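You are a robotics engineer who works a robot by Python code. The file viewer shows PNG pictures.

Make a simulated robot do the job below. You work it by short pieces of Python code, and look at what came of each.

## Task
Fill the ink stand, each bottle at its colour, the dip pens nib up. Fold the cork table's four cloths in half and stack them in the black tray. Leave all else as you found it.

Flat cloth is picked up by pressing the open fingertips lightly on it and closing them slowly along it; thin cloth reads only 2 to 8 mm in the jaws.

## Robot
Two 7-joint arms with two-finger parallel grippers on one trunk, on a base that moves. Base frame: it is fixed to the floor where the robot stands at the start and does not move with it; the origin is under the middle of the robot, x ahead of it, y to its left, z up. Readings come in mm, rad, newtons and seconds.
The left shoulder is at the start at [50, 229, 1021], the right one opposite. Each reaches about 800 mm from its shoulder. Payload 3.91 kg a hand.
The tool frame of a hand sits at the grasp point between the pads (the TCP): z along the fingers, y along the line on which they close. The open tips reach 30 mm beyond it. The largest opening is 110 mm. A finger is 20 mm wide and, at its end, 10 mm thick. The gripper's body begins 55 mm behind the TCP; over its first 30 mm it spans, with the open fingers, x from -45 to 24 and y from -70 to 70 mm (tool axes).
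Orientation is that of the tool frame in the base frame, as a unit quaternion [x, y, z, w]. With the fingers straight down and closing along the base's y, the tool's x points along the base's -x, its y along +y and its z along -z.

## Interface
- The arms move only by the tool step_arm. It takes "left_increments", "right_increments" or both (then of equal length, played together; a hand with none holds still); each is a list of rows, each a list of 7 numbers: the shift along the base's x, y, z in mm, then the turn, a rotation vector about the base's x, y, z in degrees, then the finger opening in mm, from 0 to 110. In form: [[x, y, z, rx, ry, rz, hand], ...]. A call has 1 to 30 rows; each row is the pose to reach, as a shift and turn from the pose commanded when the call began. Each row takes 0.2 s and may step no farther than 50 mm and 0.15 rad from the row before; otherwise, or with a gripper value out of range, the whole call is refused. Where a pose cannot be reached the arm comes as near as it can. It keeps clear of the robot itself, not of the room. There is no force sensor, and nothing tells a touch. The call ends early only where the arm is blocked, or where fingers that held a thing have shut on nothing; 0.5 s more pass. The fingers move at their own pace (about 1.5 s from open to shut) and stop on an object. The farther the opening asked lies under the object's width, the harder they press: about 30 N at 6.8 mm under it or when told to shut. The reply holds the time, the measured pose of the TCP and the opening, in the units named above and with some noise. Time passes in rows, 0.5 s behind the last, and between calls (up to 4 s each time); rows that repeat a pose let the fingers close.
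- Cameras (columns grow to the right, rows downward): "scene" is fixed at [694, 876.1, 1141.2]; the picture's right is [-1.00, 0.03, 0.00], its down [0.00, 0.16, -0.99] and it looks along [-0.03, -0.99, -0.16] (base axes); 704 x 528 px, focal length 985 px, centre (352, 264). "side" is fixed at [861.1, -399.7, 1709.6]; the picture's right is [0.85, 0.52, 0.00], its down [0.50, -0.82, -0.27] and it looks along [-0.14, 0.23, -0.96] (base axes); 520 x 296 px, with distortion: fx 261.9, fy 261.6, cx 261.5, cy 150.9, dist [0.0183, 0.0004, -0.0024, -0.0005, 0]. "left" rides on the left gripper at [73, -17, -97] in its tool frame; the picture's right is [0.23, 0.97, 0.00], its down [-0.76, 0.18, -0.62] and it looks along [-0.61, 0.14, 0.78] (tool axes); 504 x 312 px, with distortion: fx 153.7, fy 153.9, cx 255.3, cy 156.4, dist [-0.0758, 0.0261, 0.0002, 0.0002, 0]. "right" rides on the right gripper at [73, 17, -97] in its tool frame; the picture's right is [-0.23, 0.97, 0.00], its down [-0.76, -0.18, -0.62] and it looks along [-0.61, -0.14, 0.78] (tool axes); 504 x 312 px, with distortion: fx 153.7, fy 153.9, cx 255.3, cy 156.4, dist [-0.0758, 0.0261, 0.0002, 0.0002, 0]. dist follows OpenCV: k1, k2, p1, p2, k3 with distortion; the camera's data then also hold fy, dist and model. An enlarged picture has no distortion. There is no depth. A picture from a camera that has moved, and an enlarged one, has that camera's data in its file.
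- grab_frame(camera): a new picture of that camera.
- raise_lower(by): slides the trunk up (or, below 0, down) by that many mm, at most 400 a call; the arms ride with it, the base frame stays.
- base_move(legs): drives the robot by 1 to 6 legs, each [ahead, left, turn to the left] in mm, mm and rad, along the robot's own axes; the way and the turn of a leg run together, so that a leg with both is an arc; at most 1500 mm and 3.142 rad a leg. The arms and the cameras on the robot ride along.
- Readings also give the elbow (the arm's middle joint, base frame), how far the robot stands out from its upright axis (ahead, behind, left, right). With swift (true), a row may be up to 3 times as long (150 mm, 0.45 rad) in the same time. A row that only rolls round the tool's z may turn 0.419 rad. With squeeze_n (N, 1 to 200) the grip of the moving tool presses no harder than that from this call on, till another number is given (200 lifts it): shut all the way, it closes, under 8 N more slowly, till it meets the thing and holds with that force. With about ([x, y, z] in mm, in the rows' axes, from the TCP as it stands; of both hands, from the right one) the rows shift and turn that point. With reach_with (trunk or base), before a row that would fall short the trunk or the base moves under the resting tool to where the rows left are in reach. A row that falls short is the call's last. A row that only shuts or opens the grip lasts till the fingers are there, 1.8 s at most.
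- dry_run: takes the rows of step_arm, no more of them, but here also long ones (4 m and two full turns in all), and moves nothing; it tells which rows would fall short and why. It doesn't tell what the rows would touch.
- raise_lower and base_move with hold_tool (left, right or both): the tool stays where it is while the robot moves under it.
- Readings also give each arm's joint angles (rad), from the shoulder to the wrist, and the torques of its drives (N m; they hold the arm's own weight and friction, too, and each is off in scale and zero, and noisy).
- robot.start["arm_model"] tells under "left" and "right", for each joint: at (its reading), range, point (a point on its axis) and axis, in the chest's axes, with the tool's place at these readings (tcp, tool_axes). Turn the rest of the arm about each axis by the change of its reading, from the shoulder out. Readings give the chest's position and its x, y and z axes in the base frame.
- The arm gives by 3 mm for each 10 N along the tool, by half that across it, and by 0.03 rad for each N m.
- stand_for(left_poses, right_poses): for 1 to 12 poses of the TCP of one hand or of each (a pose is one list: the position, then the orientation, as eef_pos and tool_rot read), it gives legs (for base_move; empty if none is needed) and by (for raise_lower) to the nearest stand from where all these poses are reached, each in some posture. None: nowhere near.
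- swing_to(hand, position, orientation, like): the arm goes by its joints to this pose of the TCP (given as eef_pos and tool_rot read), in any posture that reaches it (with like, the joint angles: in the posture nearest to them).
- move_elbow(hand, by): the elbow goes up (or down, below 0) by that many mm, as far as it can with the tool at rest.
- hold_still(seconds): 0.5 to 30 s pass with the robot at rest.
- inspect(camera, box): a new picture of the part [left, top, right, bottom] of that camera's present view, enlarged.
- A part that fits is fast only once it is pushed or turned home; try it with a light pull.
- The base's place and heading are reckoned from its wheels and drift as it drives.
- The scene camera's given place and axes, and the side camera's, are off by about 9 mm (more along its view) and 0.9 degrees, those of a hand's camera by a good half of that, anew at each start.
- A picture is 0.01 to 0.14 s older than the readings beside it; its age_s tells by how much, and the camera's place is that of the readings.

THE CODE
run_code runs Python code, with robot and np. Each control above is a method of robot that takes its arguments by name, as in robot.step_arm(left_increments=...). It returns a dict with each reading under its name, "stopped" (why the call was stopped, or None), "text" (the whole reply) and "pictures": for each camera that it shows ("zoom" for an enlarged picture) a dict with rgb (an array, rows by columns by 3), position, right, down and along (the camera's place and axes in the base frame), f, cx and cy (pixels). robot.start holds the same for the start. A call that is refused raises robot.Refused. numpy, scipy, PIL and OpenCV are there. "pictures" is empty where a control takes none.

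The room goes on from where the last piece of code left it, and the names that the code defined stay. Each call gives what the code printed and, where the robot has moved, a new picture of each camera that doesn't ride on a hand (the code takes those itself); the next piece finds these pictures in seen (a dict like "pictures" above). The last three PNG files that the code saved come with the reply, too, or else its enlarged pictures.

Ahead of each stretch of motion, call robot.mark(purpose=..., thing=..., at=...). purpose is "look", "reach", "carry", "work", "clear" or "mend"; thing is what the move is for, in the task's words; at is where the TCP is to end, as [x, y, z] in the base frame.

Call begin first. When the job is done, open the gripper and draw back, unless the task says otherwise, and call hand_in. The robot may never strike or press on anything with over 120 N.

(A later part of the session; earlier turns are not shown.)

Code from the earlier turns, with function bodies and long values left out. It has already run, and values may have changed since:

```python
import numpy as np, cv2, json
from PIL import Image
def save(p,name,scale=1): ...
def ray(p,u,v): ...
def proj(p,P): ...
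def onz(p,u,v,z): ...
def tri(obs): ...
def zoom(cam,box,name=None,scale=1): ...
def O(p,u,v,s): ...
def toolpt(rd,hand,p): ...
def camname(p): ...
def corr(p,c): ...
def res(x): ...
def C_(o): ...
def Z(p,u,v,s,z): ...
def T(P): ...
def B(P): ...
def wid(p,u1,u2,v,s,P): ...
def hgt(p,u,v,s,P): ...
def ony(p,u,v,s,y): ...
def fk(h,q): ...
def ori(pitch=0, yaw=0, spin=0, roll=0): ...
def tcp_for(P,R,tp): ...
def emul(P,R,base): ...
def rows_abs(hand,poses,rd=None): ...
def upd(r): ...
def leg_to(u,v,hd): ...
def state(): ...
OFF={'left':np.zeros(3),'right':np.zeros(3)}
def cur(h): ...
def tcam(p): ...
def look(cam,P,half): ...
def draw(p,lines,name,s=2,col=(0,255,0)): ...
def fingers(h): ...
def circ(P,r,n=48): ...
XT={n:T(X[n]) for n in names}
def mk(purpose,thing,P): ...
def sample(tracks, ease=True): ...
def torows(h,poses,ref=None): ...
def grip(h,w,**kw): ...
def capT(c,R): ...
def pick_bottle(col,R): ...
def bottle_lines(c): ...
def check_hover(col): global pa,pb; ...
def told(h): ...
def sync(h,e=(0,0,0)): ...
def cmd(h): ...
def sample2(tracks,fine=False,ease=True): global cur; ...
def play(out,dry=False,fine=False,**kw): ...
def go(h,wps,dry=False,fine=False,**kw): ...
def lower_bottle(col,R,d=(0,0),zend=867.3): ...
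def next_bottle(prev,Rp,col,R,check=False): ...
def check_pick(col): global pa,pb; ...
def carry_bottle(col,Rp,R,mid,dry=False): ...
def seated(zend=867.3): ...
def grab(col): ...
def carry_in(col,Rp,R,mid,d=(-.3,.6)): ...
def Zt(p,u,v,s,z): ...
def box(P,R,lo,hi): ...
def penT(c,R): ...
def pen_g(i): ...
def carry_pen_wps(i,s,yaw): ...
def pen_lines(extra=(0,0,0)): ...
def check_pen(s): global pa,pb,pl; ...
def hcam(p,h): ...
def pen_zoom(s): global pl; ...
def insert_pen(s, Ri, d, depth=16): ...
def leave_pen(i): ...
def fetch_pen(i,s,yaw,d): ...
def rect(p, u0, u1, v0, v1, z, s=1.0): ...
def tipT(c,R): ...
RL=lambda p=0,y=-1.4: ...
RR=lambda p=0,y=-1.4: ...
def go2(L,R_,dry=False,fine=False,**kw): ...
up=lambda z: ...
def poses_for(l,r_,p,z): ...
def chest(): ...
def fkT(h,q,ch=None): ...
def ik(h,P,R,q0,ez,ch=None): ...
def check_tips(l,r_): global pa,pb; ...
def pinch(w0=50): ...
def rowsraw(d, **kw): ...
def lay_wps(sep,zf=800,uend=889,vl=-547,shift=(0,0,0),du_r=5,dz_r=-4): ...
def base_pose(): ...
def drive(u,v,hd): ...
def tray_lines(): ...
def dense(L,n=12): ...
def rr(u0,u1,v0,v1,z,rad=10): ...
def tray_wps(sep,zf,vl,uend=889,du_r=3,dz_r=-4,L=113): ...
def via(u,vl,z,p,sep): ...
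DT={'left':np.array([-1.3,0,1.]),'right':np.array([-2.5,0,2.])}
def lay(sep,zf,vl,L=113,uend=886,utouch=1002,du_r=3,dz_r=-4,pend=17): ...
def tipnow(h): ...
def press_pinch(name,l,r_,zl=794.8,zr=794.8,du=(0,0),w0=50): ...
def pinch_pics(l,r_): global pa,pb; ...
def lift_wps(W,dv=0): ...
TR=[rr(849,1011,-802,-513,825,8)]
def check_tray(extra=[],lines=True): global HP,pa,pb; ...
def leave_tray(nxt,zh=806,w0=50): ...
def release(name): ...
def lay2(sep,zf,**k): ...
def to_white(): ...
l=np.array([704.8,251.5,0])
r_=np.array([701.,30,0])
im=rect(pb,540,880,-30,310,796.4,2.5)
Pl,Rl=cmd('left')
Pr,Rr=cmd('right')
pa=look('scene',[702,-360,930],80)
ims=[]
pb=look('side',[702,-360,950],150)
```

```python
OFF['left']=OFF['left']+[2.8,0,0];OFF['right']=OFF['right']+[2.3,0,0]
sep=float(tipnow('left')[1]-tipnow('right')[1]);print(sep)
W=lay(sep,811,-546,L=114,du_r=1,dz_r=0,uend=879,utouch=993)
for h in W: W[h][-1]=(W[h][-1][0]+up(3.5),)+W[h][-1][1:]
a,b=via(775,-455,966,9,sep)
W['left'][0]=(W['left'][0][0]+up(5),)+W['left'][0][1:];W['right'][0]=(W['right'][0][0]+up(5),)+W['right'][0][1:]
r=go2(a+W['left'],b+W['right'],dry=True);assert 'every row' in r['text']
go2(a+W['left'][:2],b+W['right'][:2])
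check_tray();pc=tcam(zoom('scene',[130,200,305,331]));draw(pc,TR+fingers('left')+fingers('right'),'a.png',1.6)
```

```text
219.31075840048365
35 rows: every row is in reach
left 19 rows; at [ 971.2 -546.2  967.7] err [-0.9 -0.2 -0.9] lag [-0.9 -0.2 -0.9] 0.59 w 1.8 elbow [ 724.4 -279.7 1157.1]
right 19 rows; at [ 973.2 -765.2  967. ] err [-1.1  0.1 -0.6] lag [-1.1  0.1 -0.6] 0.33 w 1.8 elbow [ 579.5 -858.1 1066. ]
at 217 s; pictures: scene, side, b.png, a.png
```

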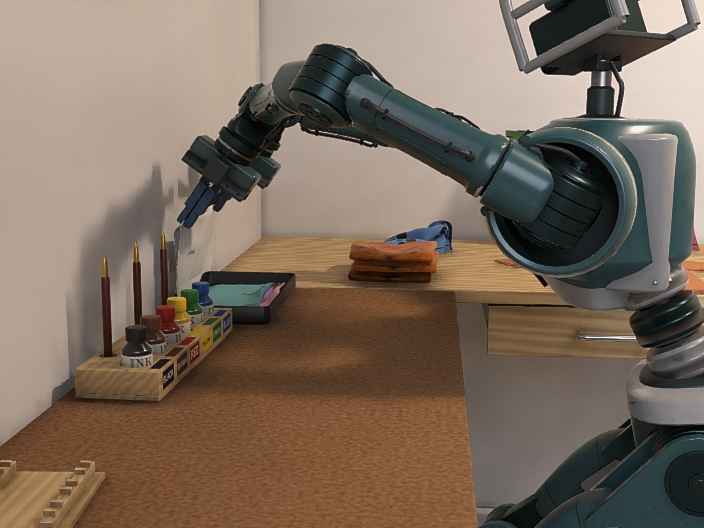

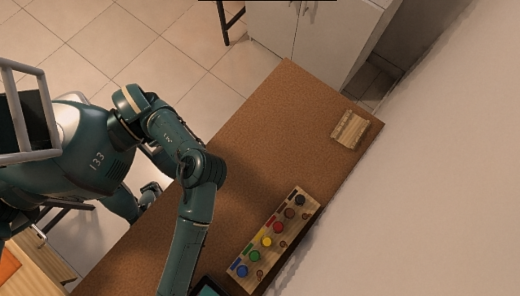

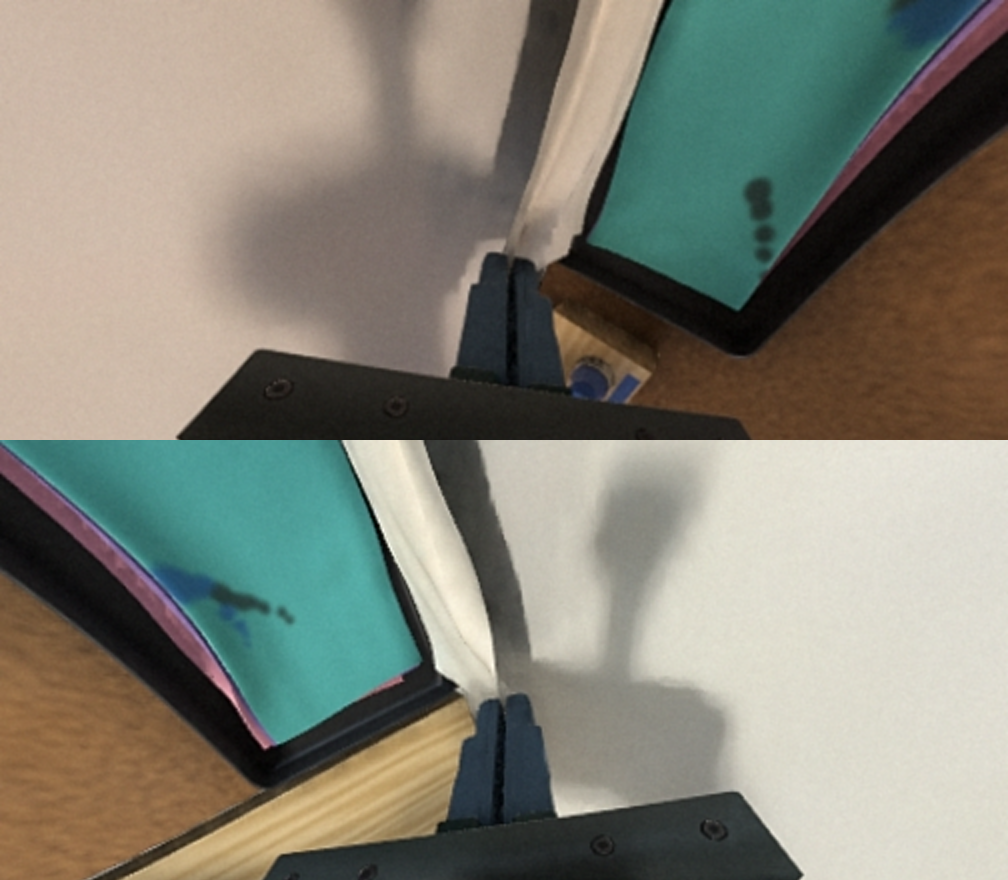

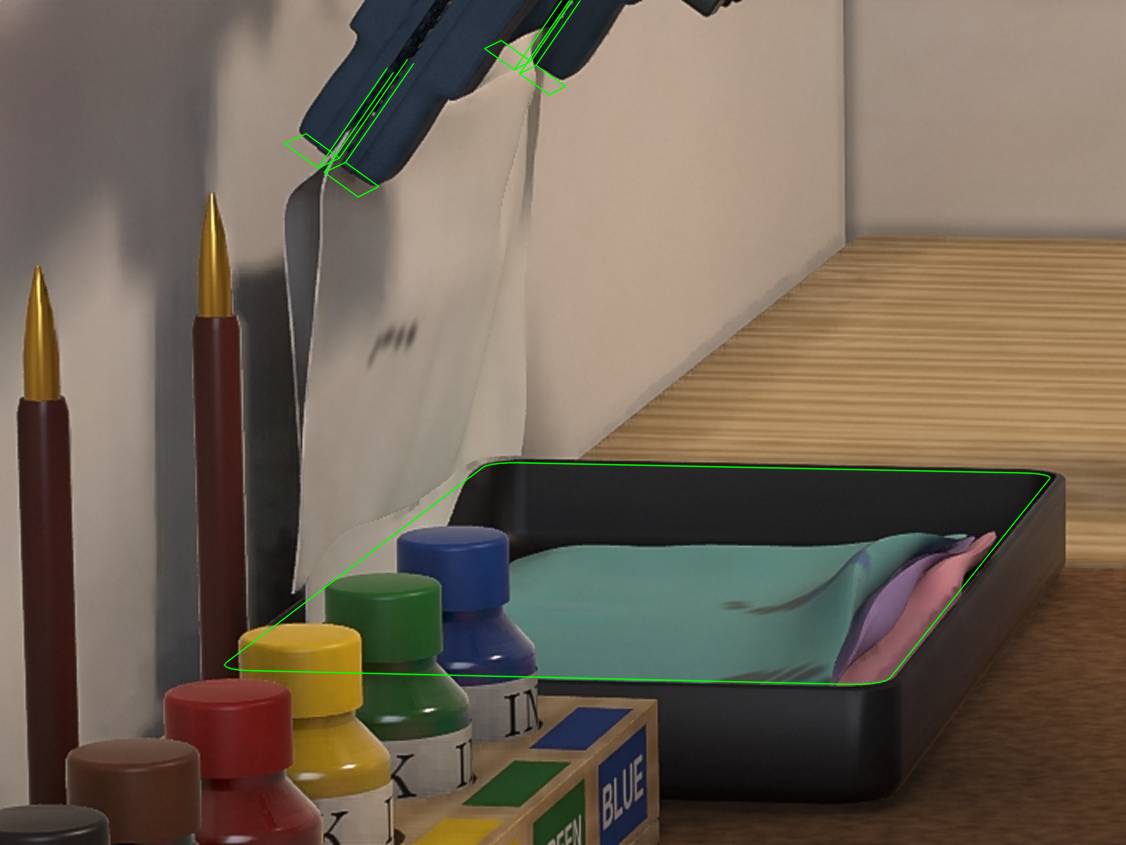

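```python
Wn={}
for h,Rf,v in(('left',RL,-546),('right',RR,-546-sep)):
    Wn[h]=[]
    for (u,z,p,st) in[(999,929,35,8),(939,875,27,11),(879,819.5,17,10)]:
        R=Rf(p,0);Wn[h].append((tipT(np.array([u,v,z])-DT[h]+[1,0,0],R),R,0,st))
go2(Wn['left'],Wn['right']);check_tray(lines=False)
```

```text
left 19 rows; at [ 870.7 -546.5  846.6] err [-1.8 -0.5 -0.6] lag [-1.8 -0.5 -0.6] 0.56 w 1.8 elbow [ 740.3 -269.9 1121.1]
right 19 rows; at [ 872.9 -765.1  845.4] err [-0.8  0.2 -0.8] lag [-0.8  0.2 -0.8] 0.53 w 1.8 elbow [ 547.1 -902.1 1025. ]
at 221 s; pictures: scene, side, a.png, b.png
```

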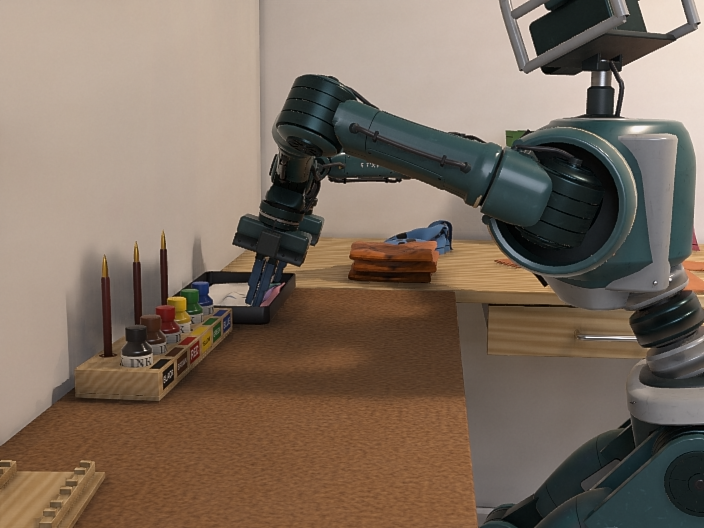

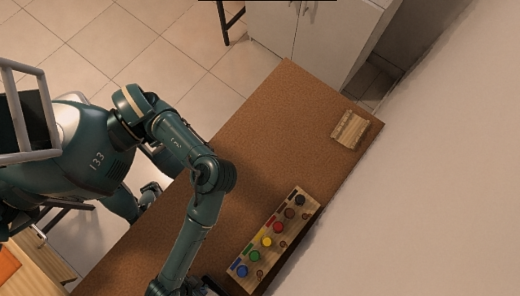

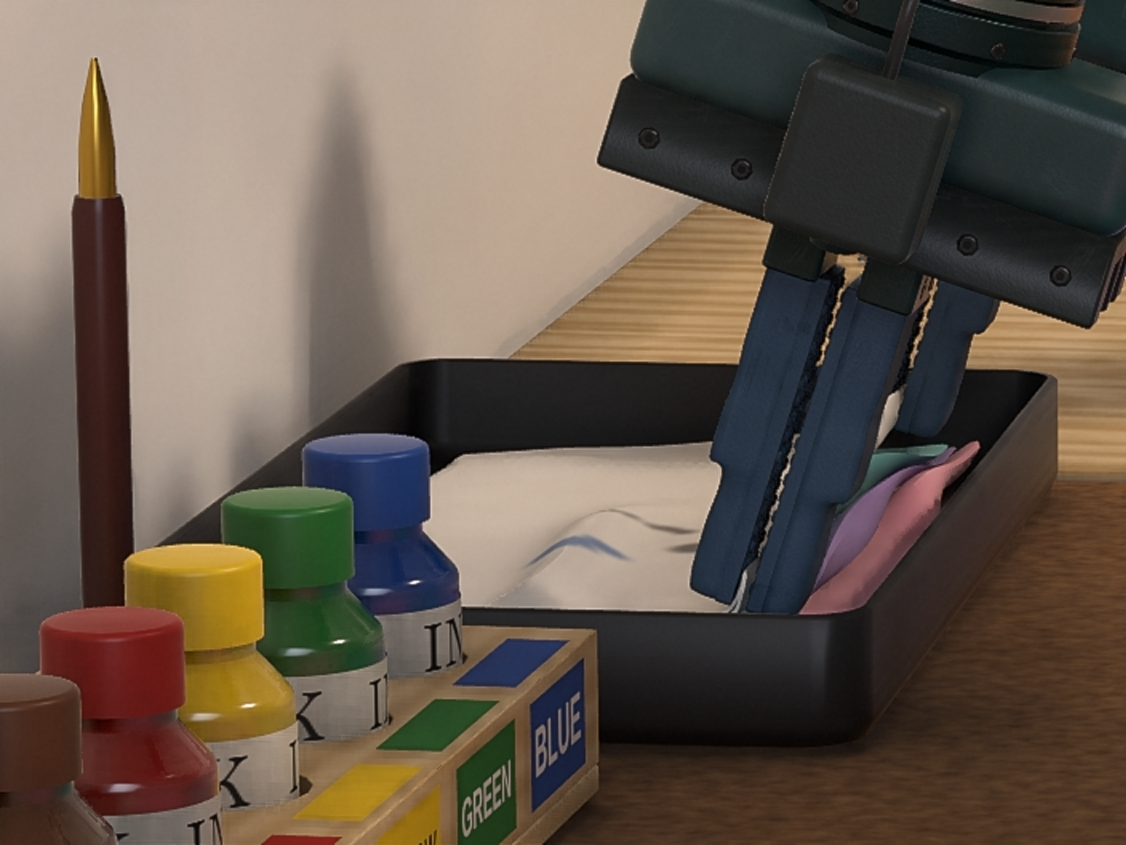

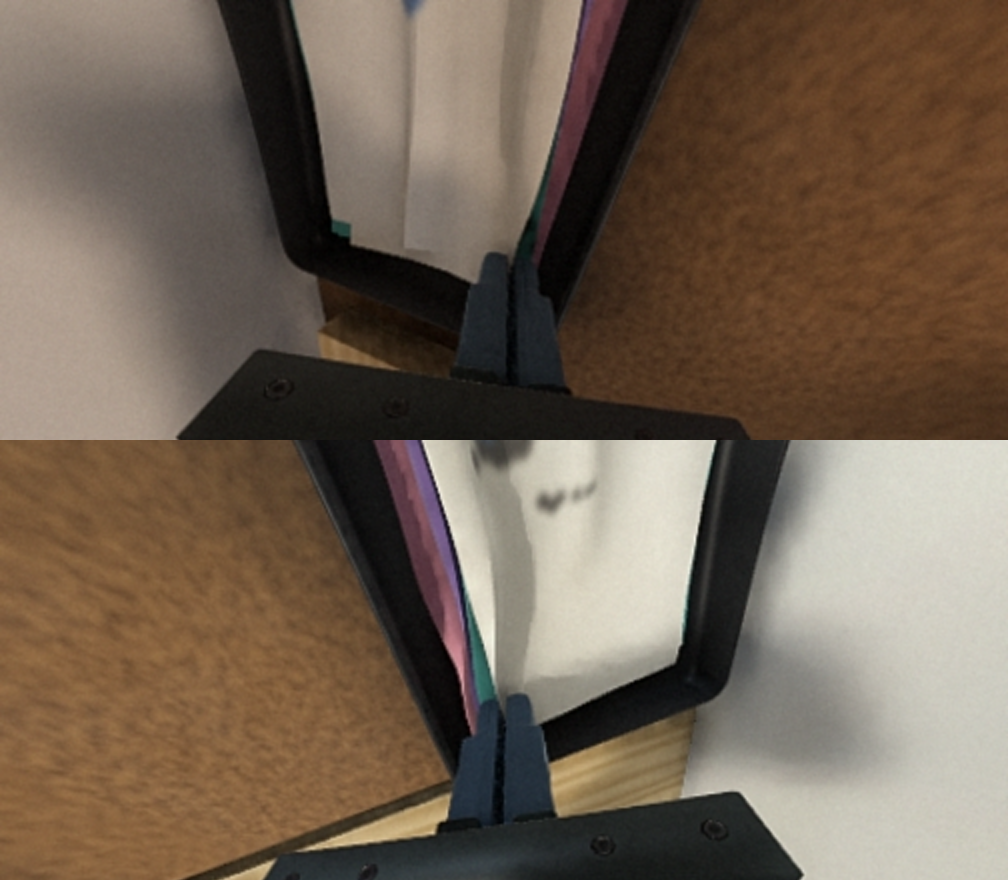

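```python
Pl,Rl=cmd('left');Pr,Rr=cmd('right')
mk('work','white cloth',Pl+[-6,0,3])
go2([(Pl+[-6,0,3],Rl,0,3)],[(Pr+[-2.5,0,1],Rr,0,3)]);check_tray(lines=False)
```

```text
left 4 rows; at [ 865.1 -547.1  849.8] err [-1.4 -1.1 -0.4] lag [-1.4 -1.1 -0.4] 0.62 w 1.8 elbow [ 739.3 -268.9 1124. ]
right 4 rows; at [ 870.  -765.3  846.8] err [-1.2 -0.  -0.4] lag [-1.2 -0.  -0.4] 0.53 w 1.8 elbow [ 545.5 -904.2 1026. ]
at 223 s; pictures: scene, side, a.png, b.png
```

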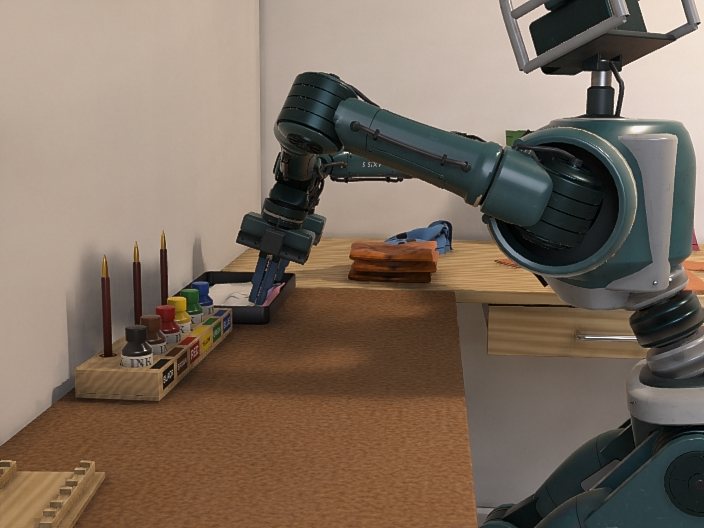

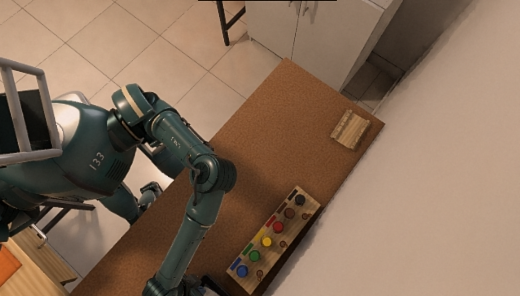

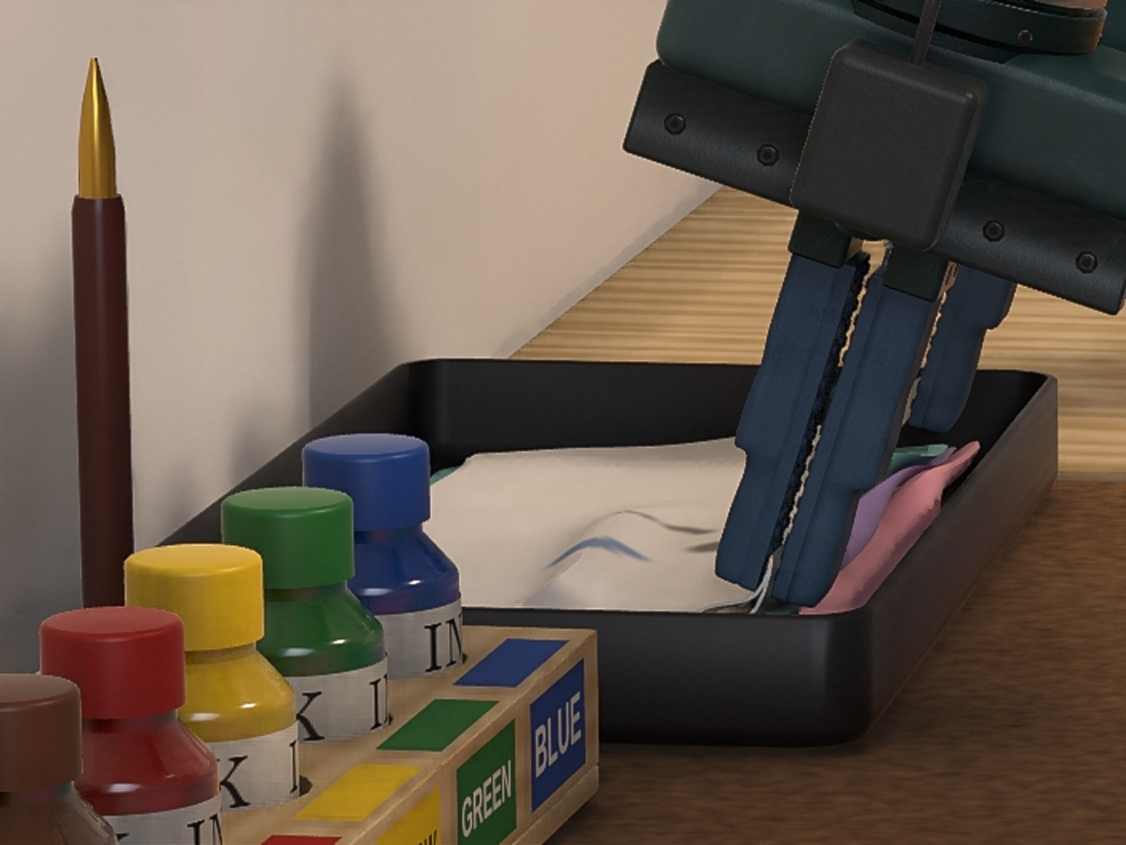

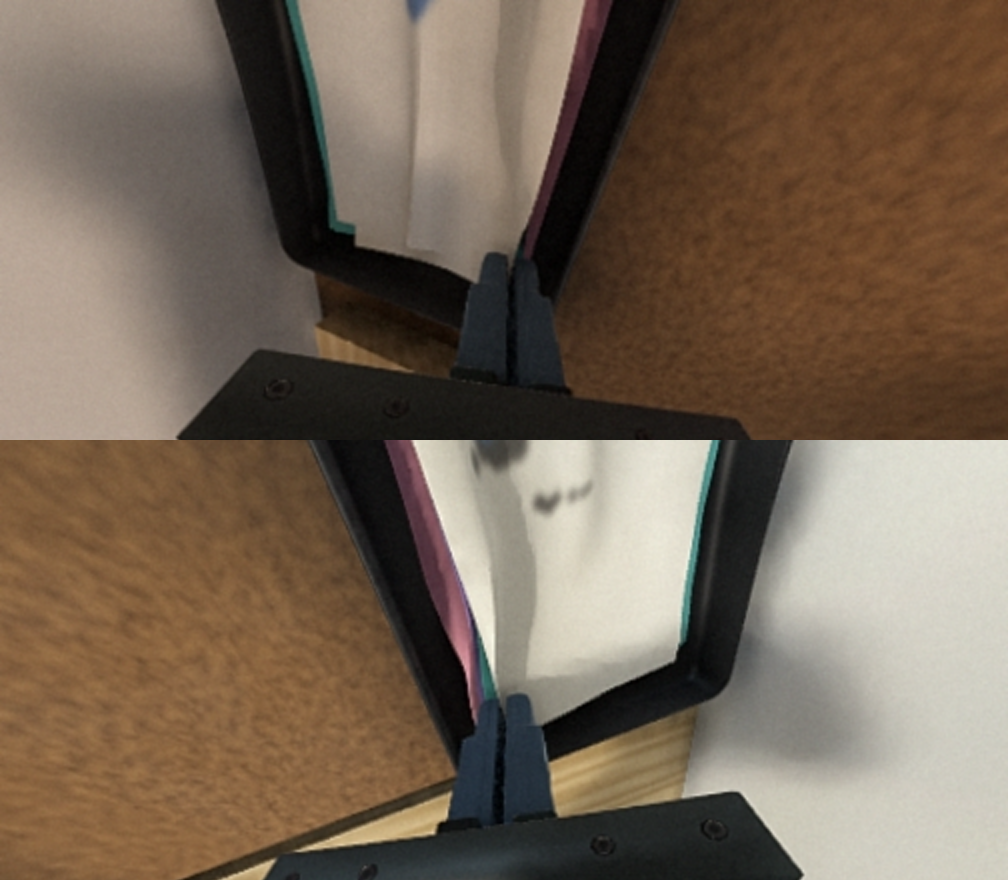

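```python
mk('clear','white cloth',cmd('left')[0]+[-40,0,110])
rowsraw({'left':[([2.5,0,0],14)]*2,'right':[([.5,0,1],14)]*2})
out={}
for h,Rf in(('left',RL),('right',RR)):
    t=tipnow(h);R=cmd(h)[1]
    out[h]=[(tipT(t+[-3,0,11],R),R,15,7),(tipT(t+[-9,0,40],R),R,22,14),(tipT(t+[-45,0,105],Rf(15,0)),Rf(15,0),60,25)]
go2(out['left'],out['right']);check_tray(lines=False)
ims=[draw(zoom('left',[120,0,380,160]),[],None,2),draw(zoom('right',[120,0,380,160]),[],None,2)];Image.fromarray(np.vstack(ims)).save('c.png')
```

```text
t 223.1 widths 13.8 13.8 lag [-1.5 -0.7 -0.7] [-0.6 -0.  -0.8]
left 8 rows; at [ 823.3 -546.5  954.7] err [-1.7 -0.5 -0.8] lag [-1.7 -0.5 -0.8] 0.48 w 60.3 elbow [ 716.5 -253.5 1177.1]
right 8 rows; at [ 826.1 -765.8  952.9] err [-1.6 -0.5 -0.6] lag [-1.6 -0.5 -0.6] 0.57 w 59.8 elbow [ 522.8 -919.7 1071.9]
at 225 s; pictures: scene, side, a.png, b.png, c.png
```

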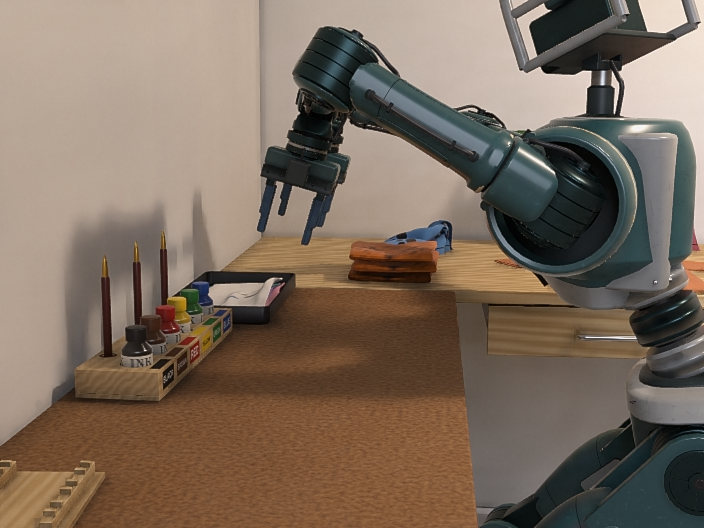

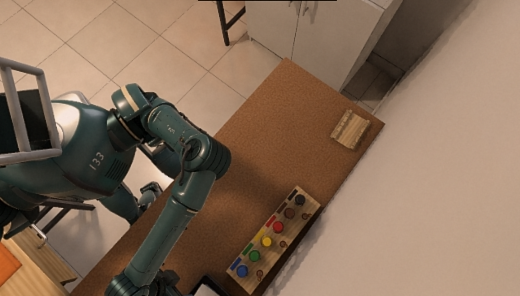

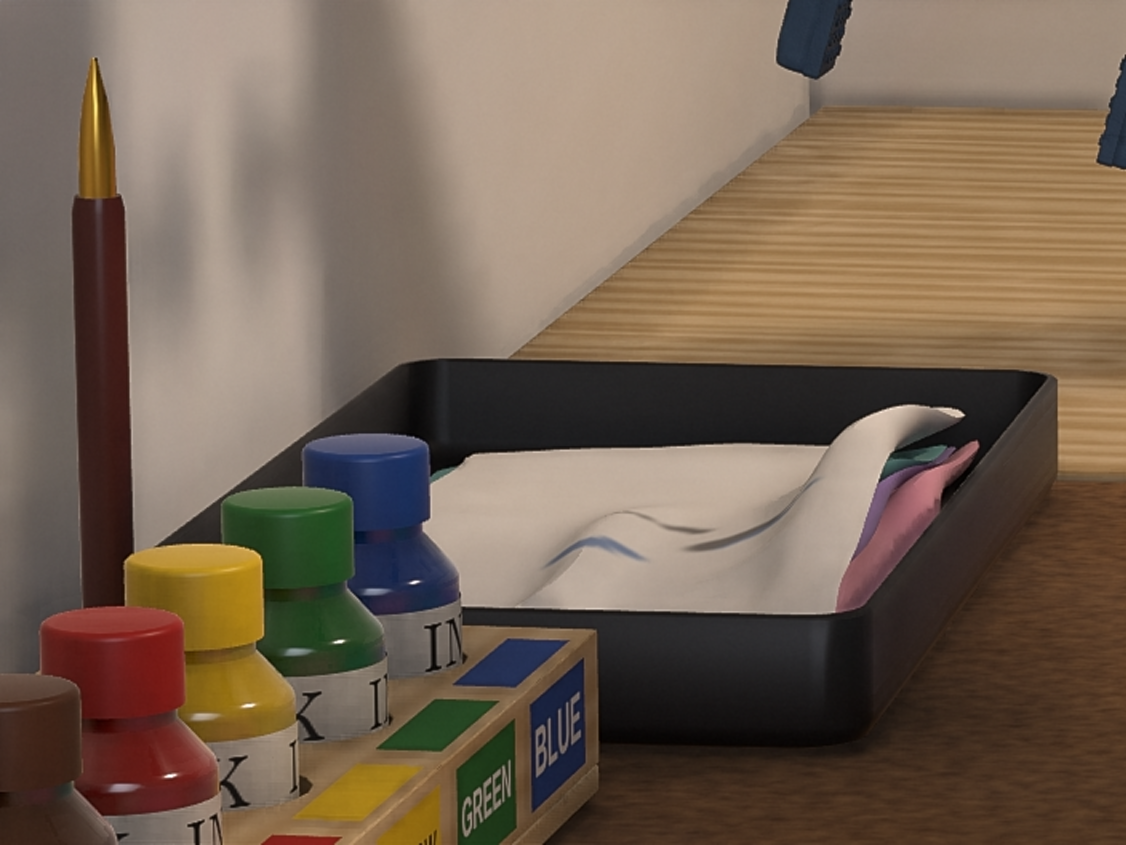

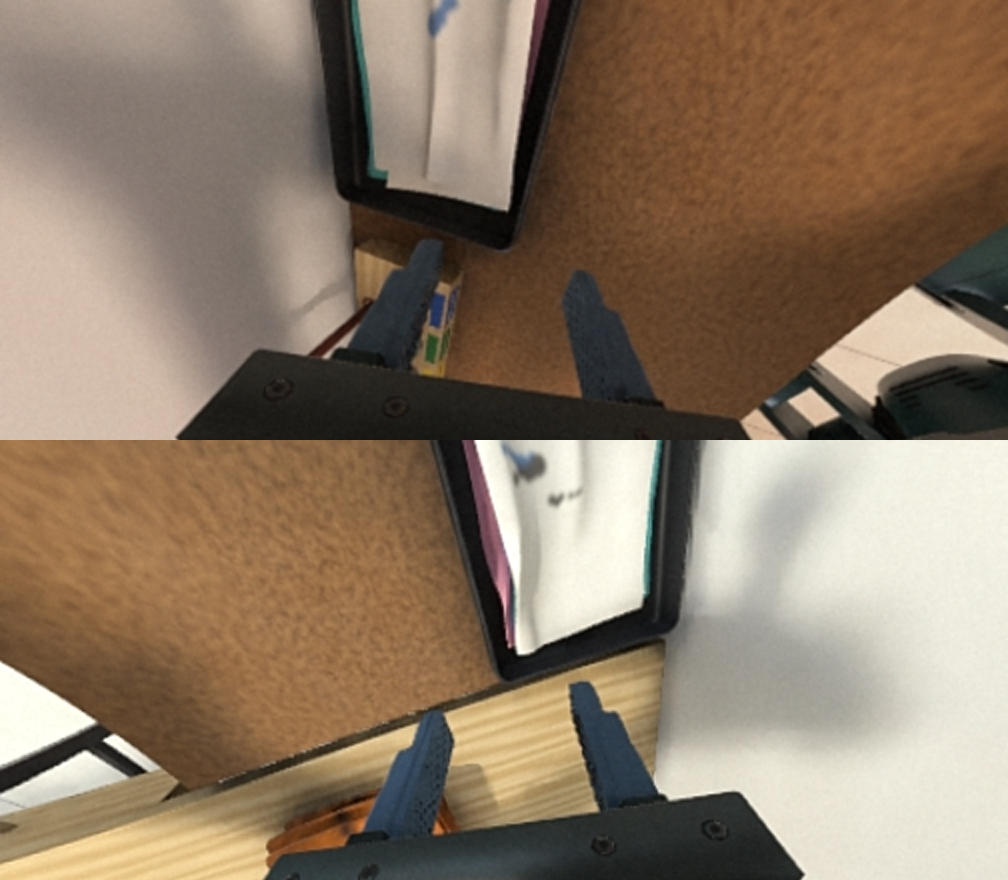

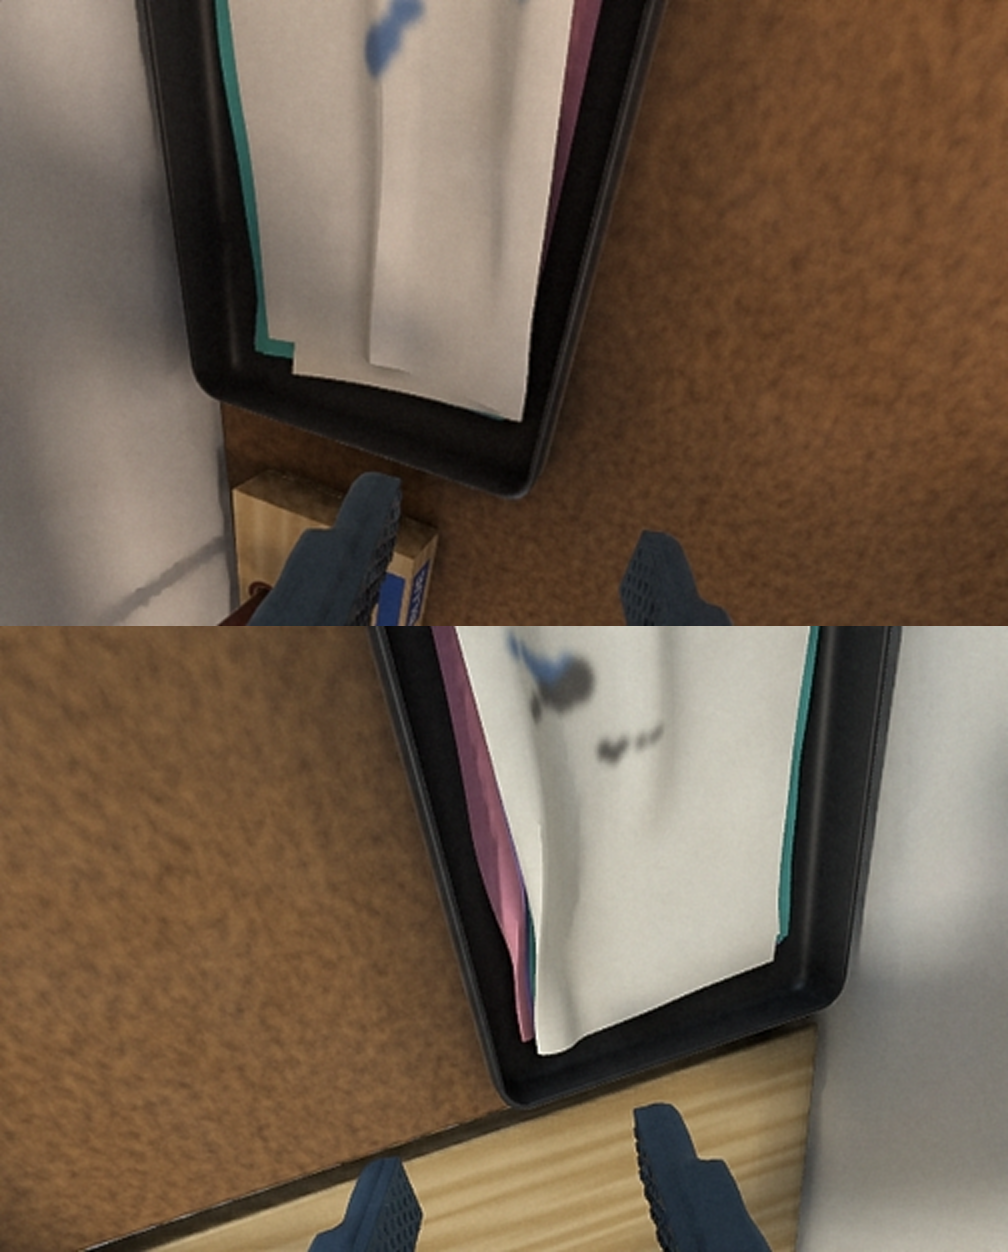

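```python
pa=tcam(zoom('scene',[195,255,305,337]))
L=[np.array([[870,v,z] for v in(-530,-785)]) for z in(810,820,830)]+[np.array([[870,v,805],[870,v,835]]) for v in(-600,-660,-720,-785)]
draw(pa,L,'a.png',1.6)
zr_=hcam(zoom('right',[220,0,350,125]),'right');save(zr_,'b.png',2)
ps=look('side',[880,-560,820],45);save(ps,'c.png',2)
```

```text
at 225 s; pictures: a.png, b.png, c.png
```

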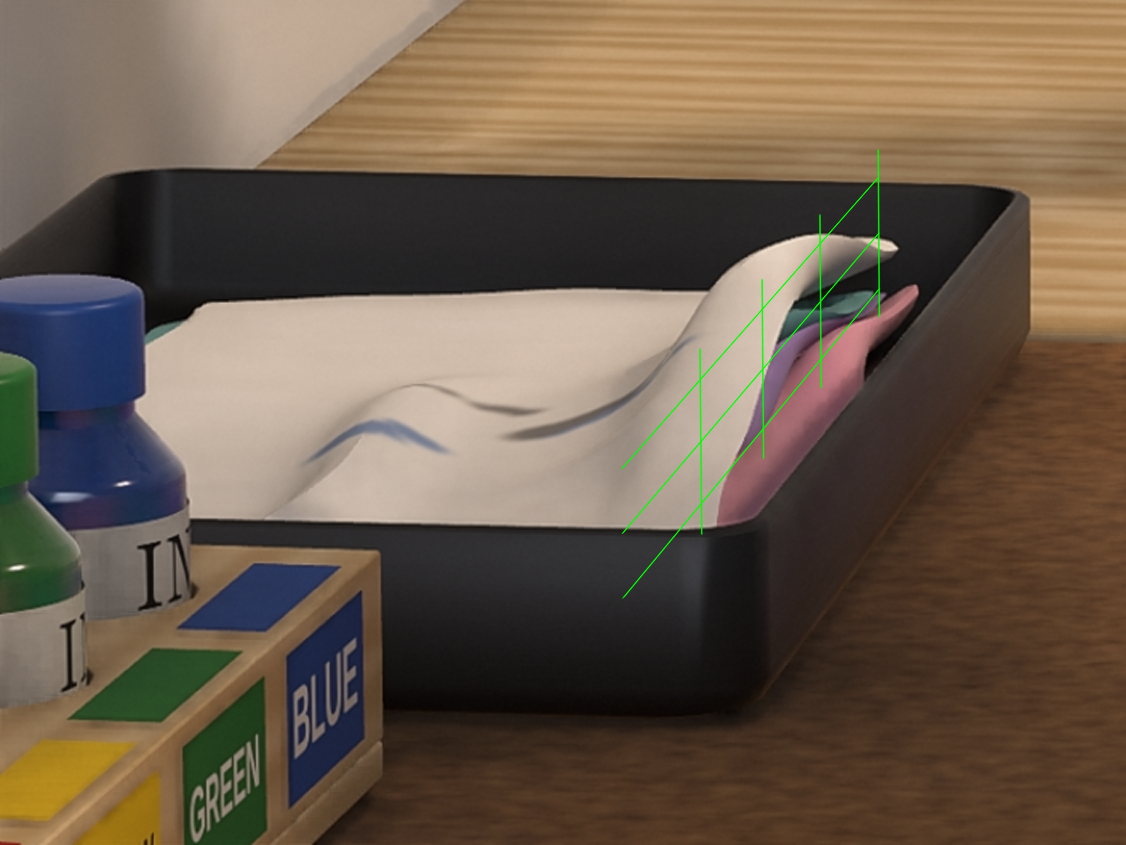

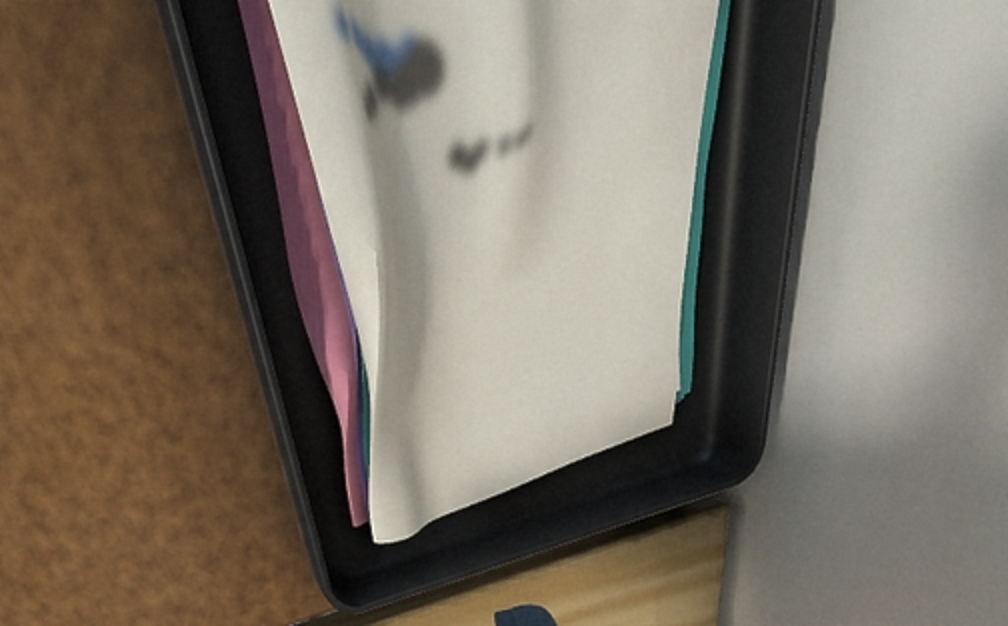

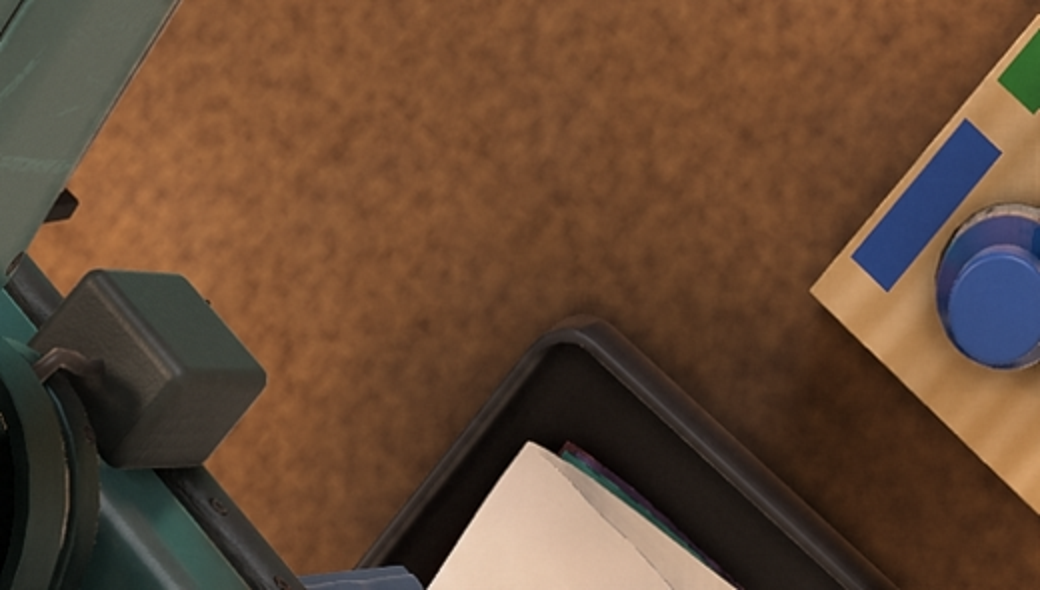

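```python
tl=tipnow('left');Rl=RL(8,0);Rq=RR(10,0);pt_=np.array([876.,-720,0])-DT['right']
Lw=[(tipT(tl+[-50,70,10],Rl),Rl,80),(tipT(tl+[-75,100,12],Rl),Rl,90),(tipT(tl+[-80,106,12],Rl),Rl,90,7)]
Rw=[(tipT(pt_+[-14,-20,885],Rq),Rq,14,22),(tipT(pt_+[-1,0,838],Rq),Rq,0,14),(tipT(pt_+up(808.5),Rq),Rq,0,7)]
r=go2(Lw,Rw,dry=True);assert 'every row' in r['text']
mk('work','white cloth',Rw[-1][0]);go2(Lw,Rw)
pa=tcam(zoom('scene',[195,255,305,337]));save(pa,'a.png',1.3)
Rw=[(tipT(pt_+[-1,0,836],Rq),Rq,0,10),(tipT(pt_+[-25,-15,900],Rq),Rq,30,25),(tipT(pt_+[-75,-25,935],Rq),Rq,90,25)]
mk('clear','white cloth',Rw[-1][0]);go('right',Rw)
pb=tcam(zoom('scene',[195,255,305,337]));draw(pb,L,'b.png',1.6)
save(robot.grab_frame(camera='right')['pictures']['right'],'c.png',2)
```

```text
12 rows: every row is in reach
left 12 rows; at [ 747.2 -440.4  967.4] err [-1.4 -0.4 -0.8] lag [-1.4 -0.4 -0.8] 0.52 w 89.2 elbow [ 693.1 -143.1 1181.8]
right 12 rows; at [ 872.4 -719.9  836. ] err [-0.9  0.1 -0. ] lag [-0.9  0.1 -0. ] 0.27 w 0.0 elbow [ 575.7 -869.9 1021.9]
right 10 rows; at [ 797.3 -746.   961.9] err [-1.  -1.  -0.6] lag [-1.  -1.  -0.6] 0.6 w 90.2 elbow [ 523.4 -916.5 1080. ]
at 230 s; pictures: scene, side, a.png, b.png, c.png
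```

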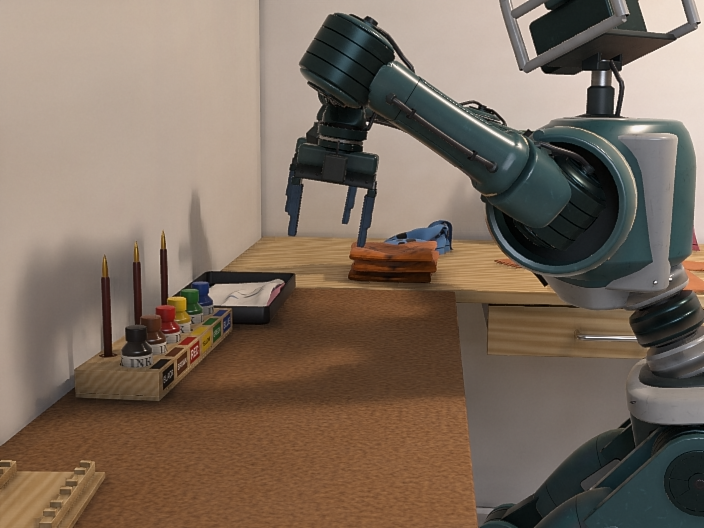

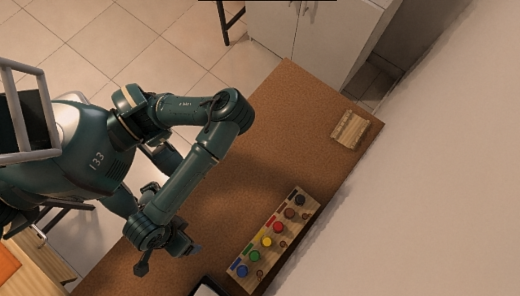

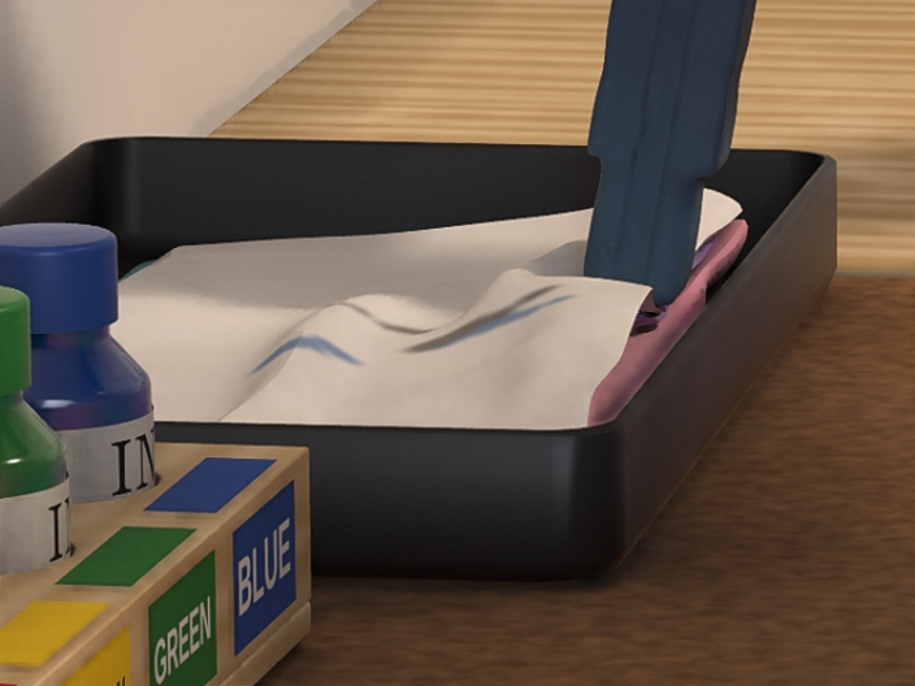

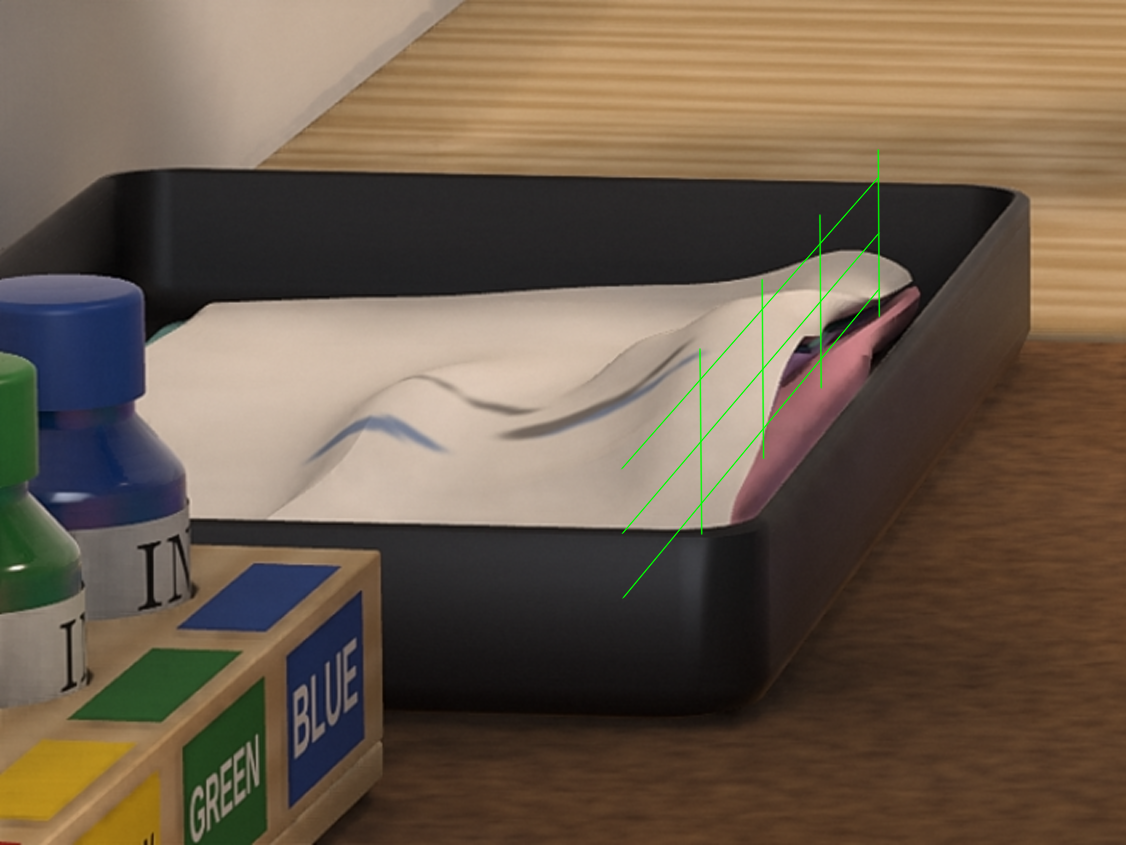

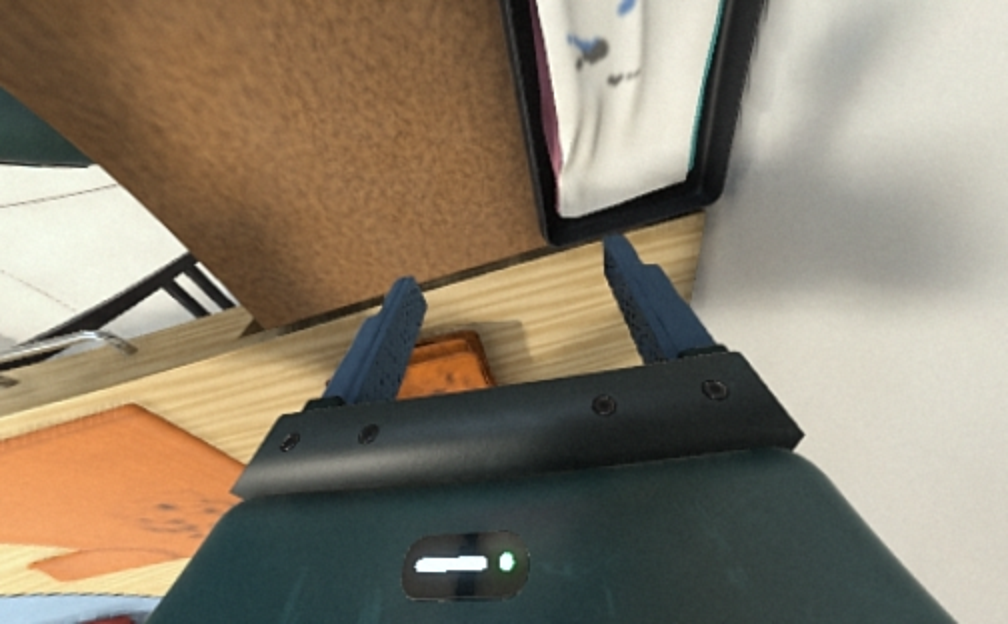

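```python
pa=tcam(zoom('scene',[60,215,310,405]))
draw(pa,[circ(XT['h_'+k]*[1,1,0]+[0,0,875],12.5) for k in('black','brown','red','yellow','green','blue')]+[circ(XT[k]*[1,1,0]+[0,0,954.5],4) for k in('p1','p2','p3')],'a.png',1.6)
pb=zoom('side',[200,180,380,296],'b.png',2)
pc=zoom('side',[310,100,397,155],'c.png',1.5)
```

```text
at 230 s; pictures: a.png, b.png, c.png
```

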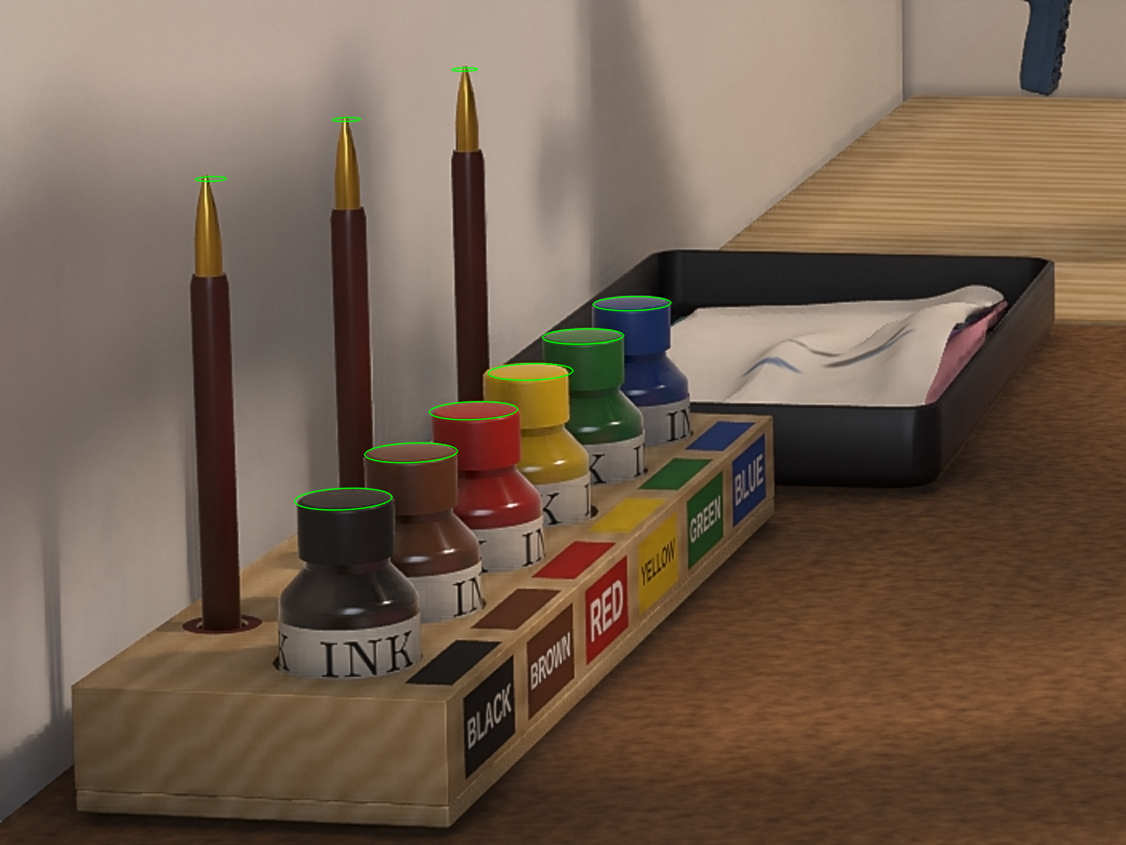

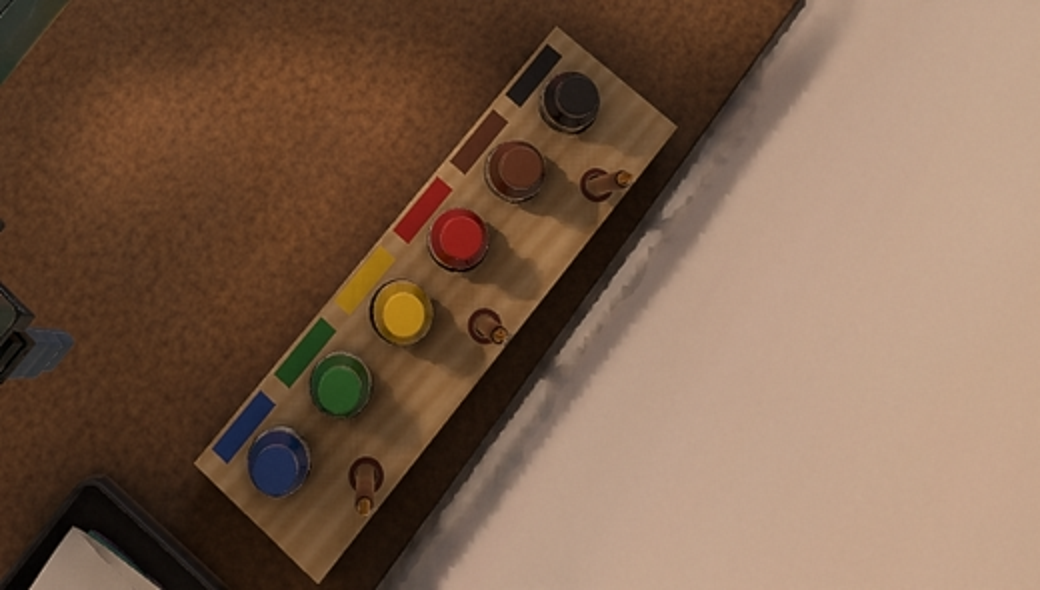

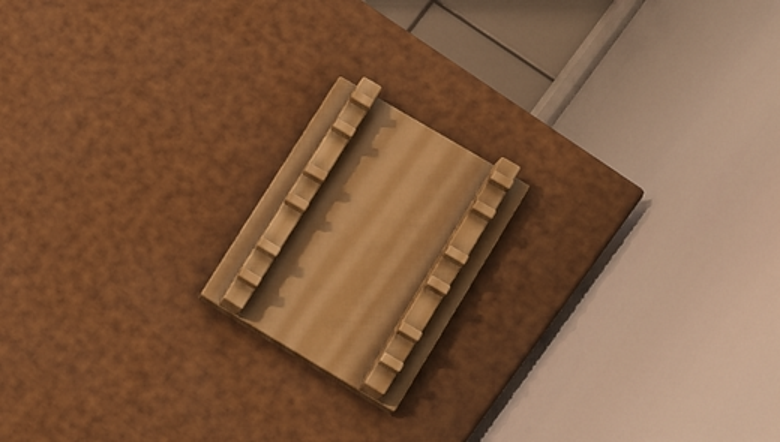

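Request:
hand_in()

```text
Handed in.
```

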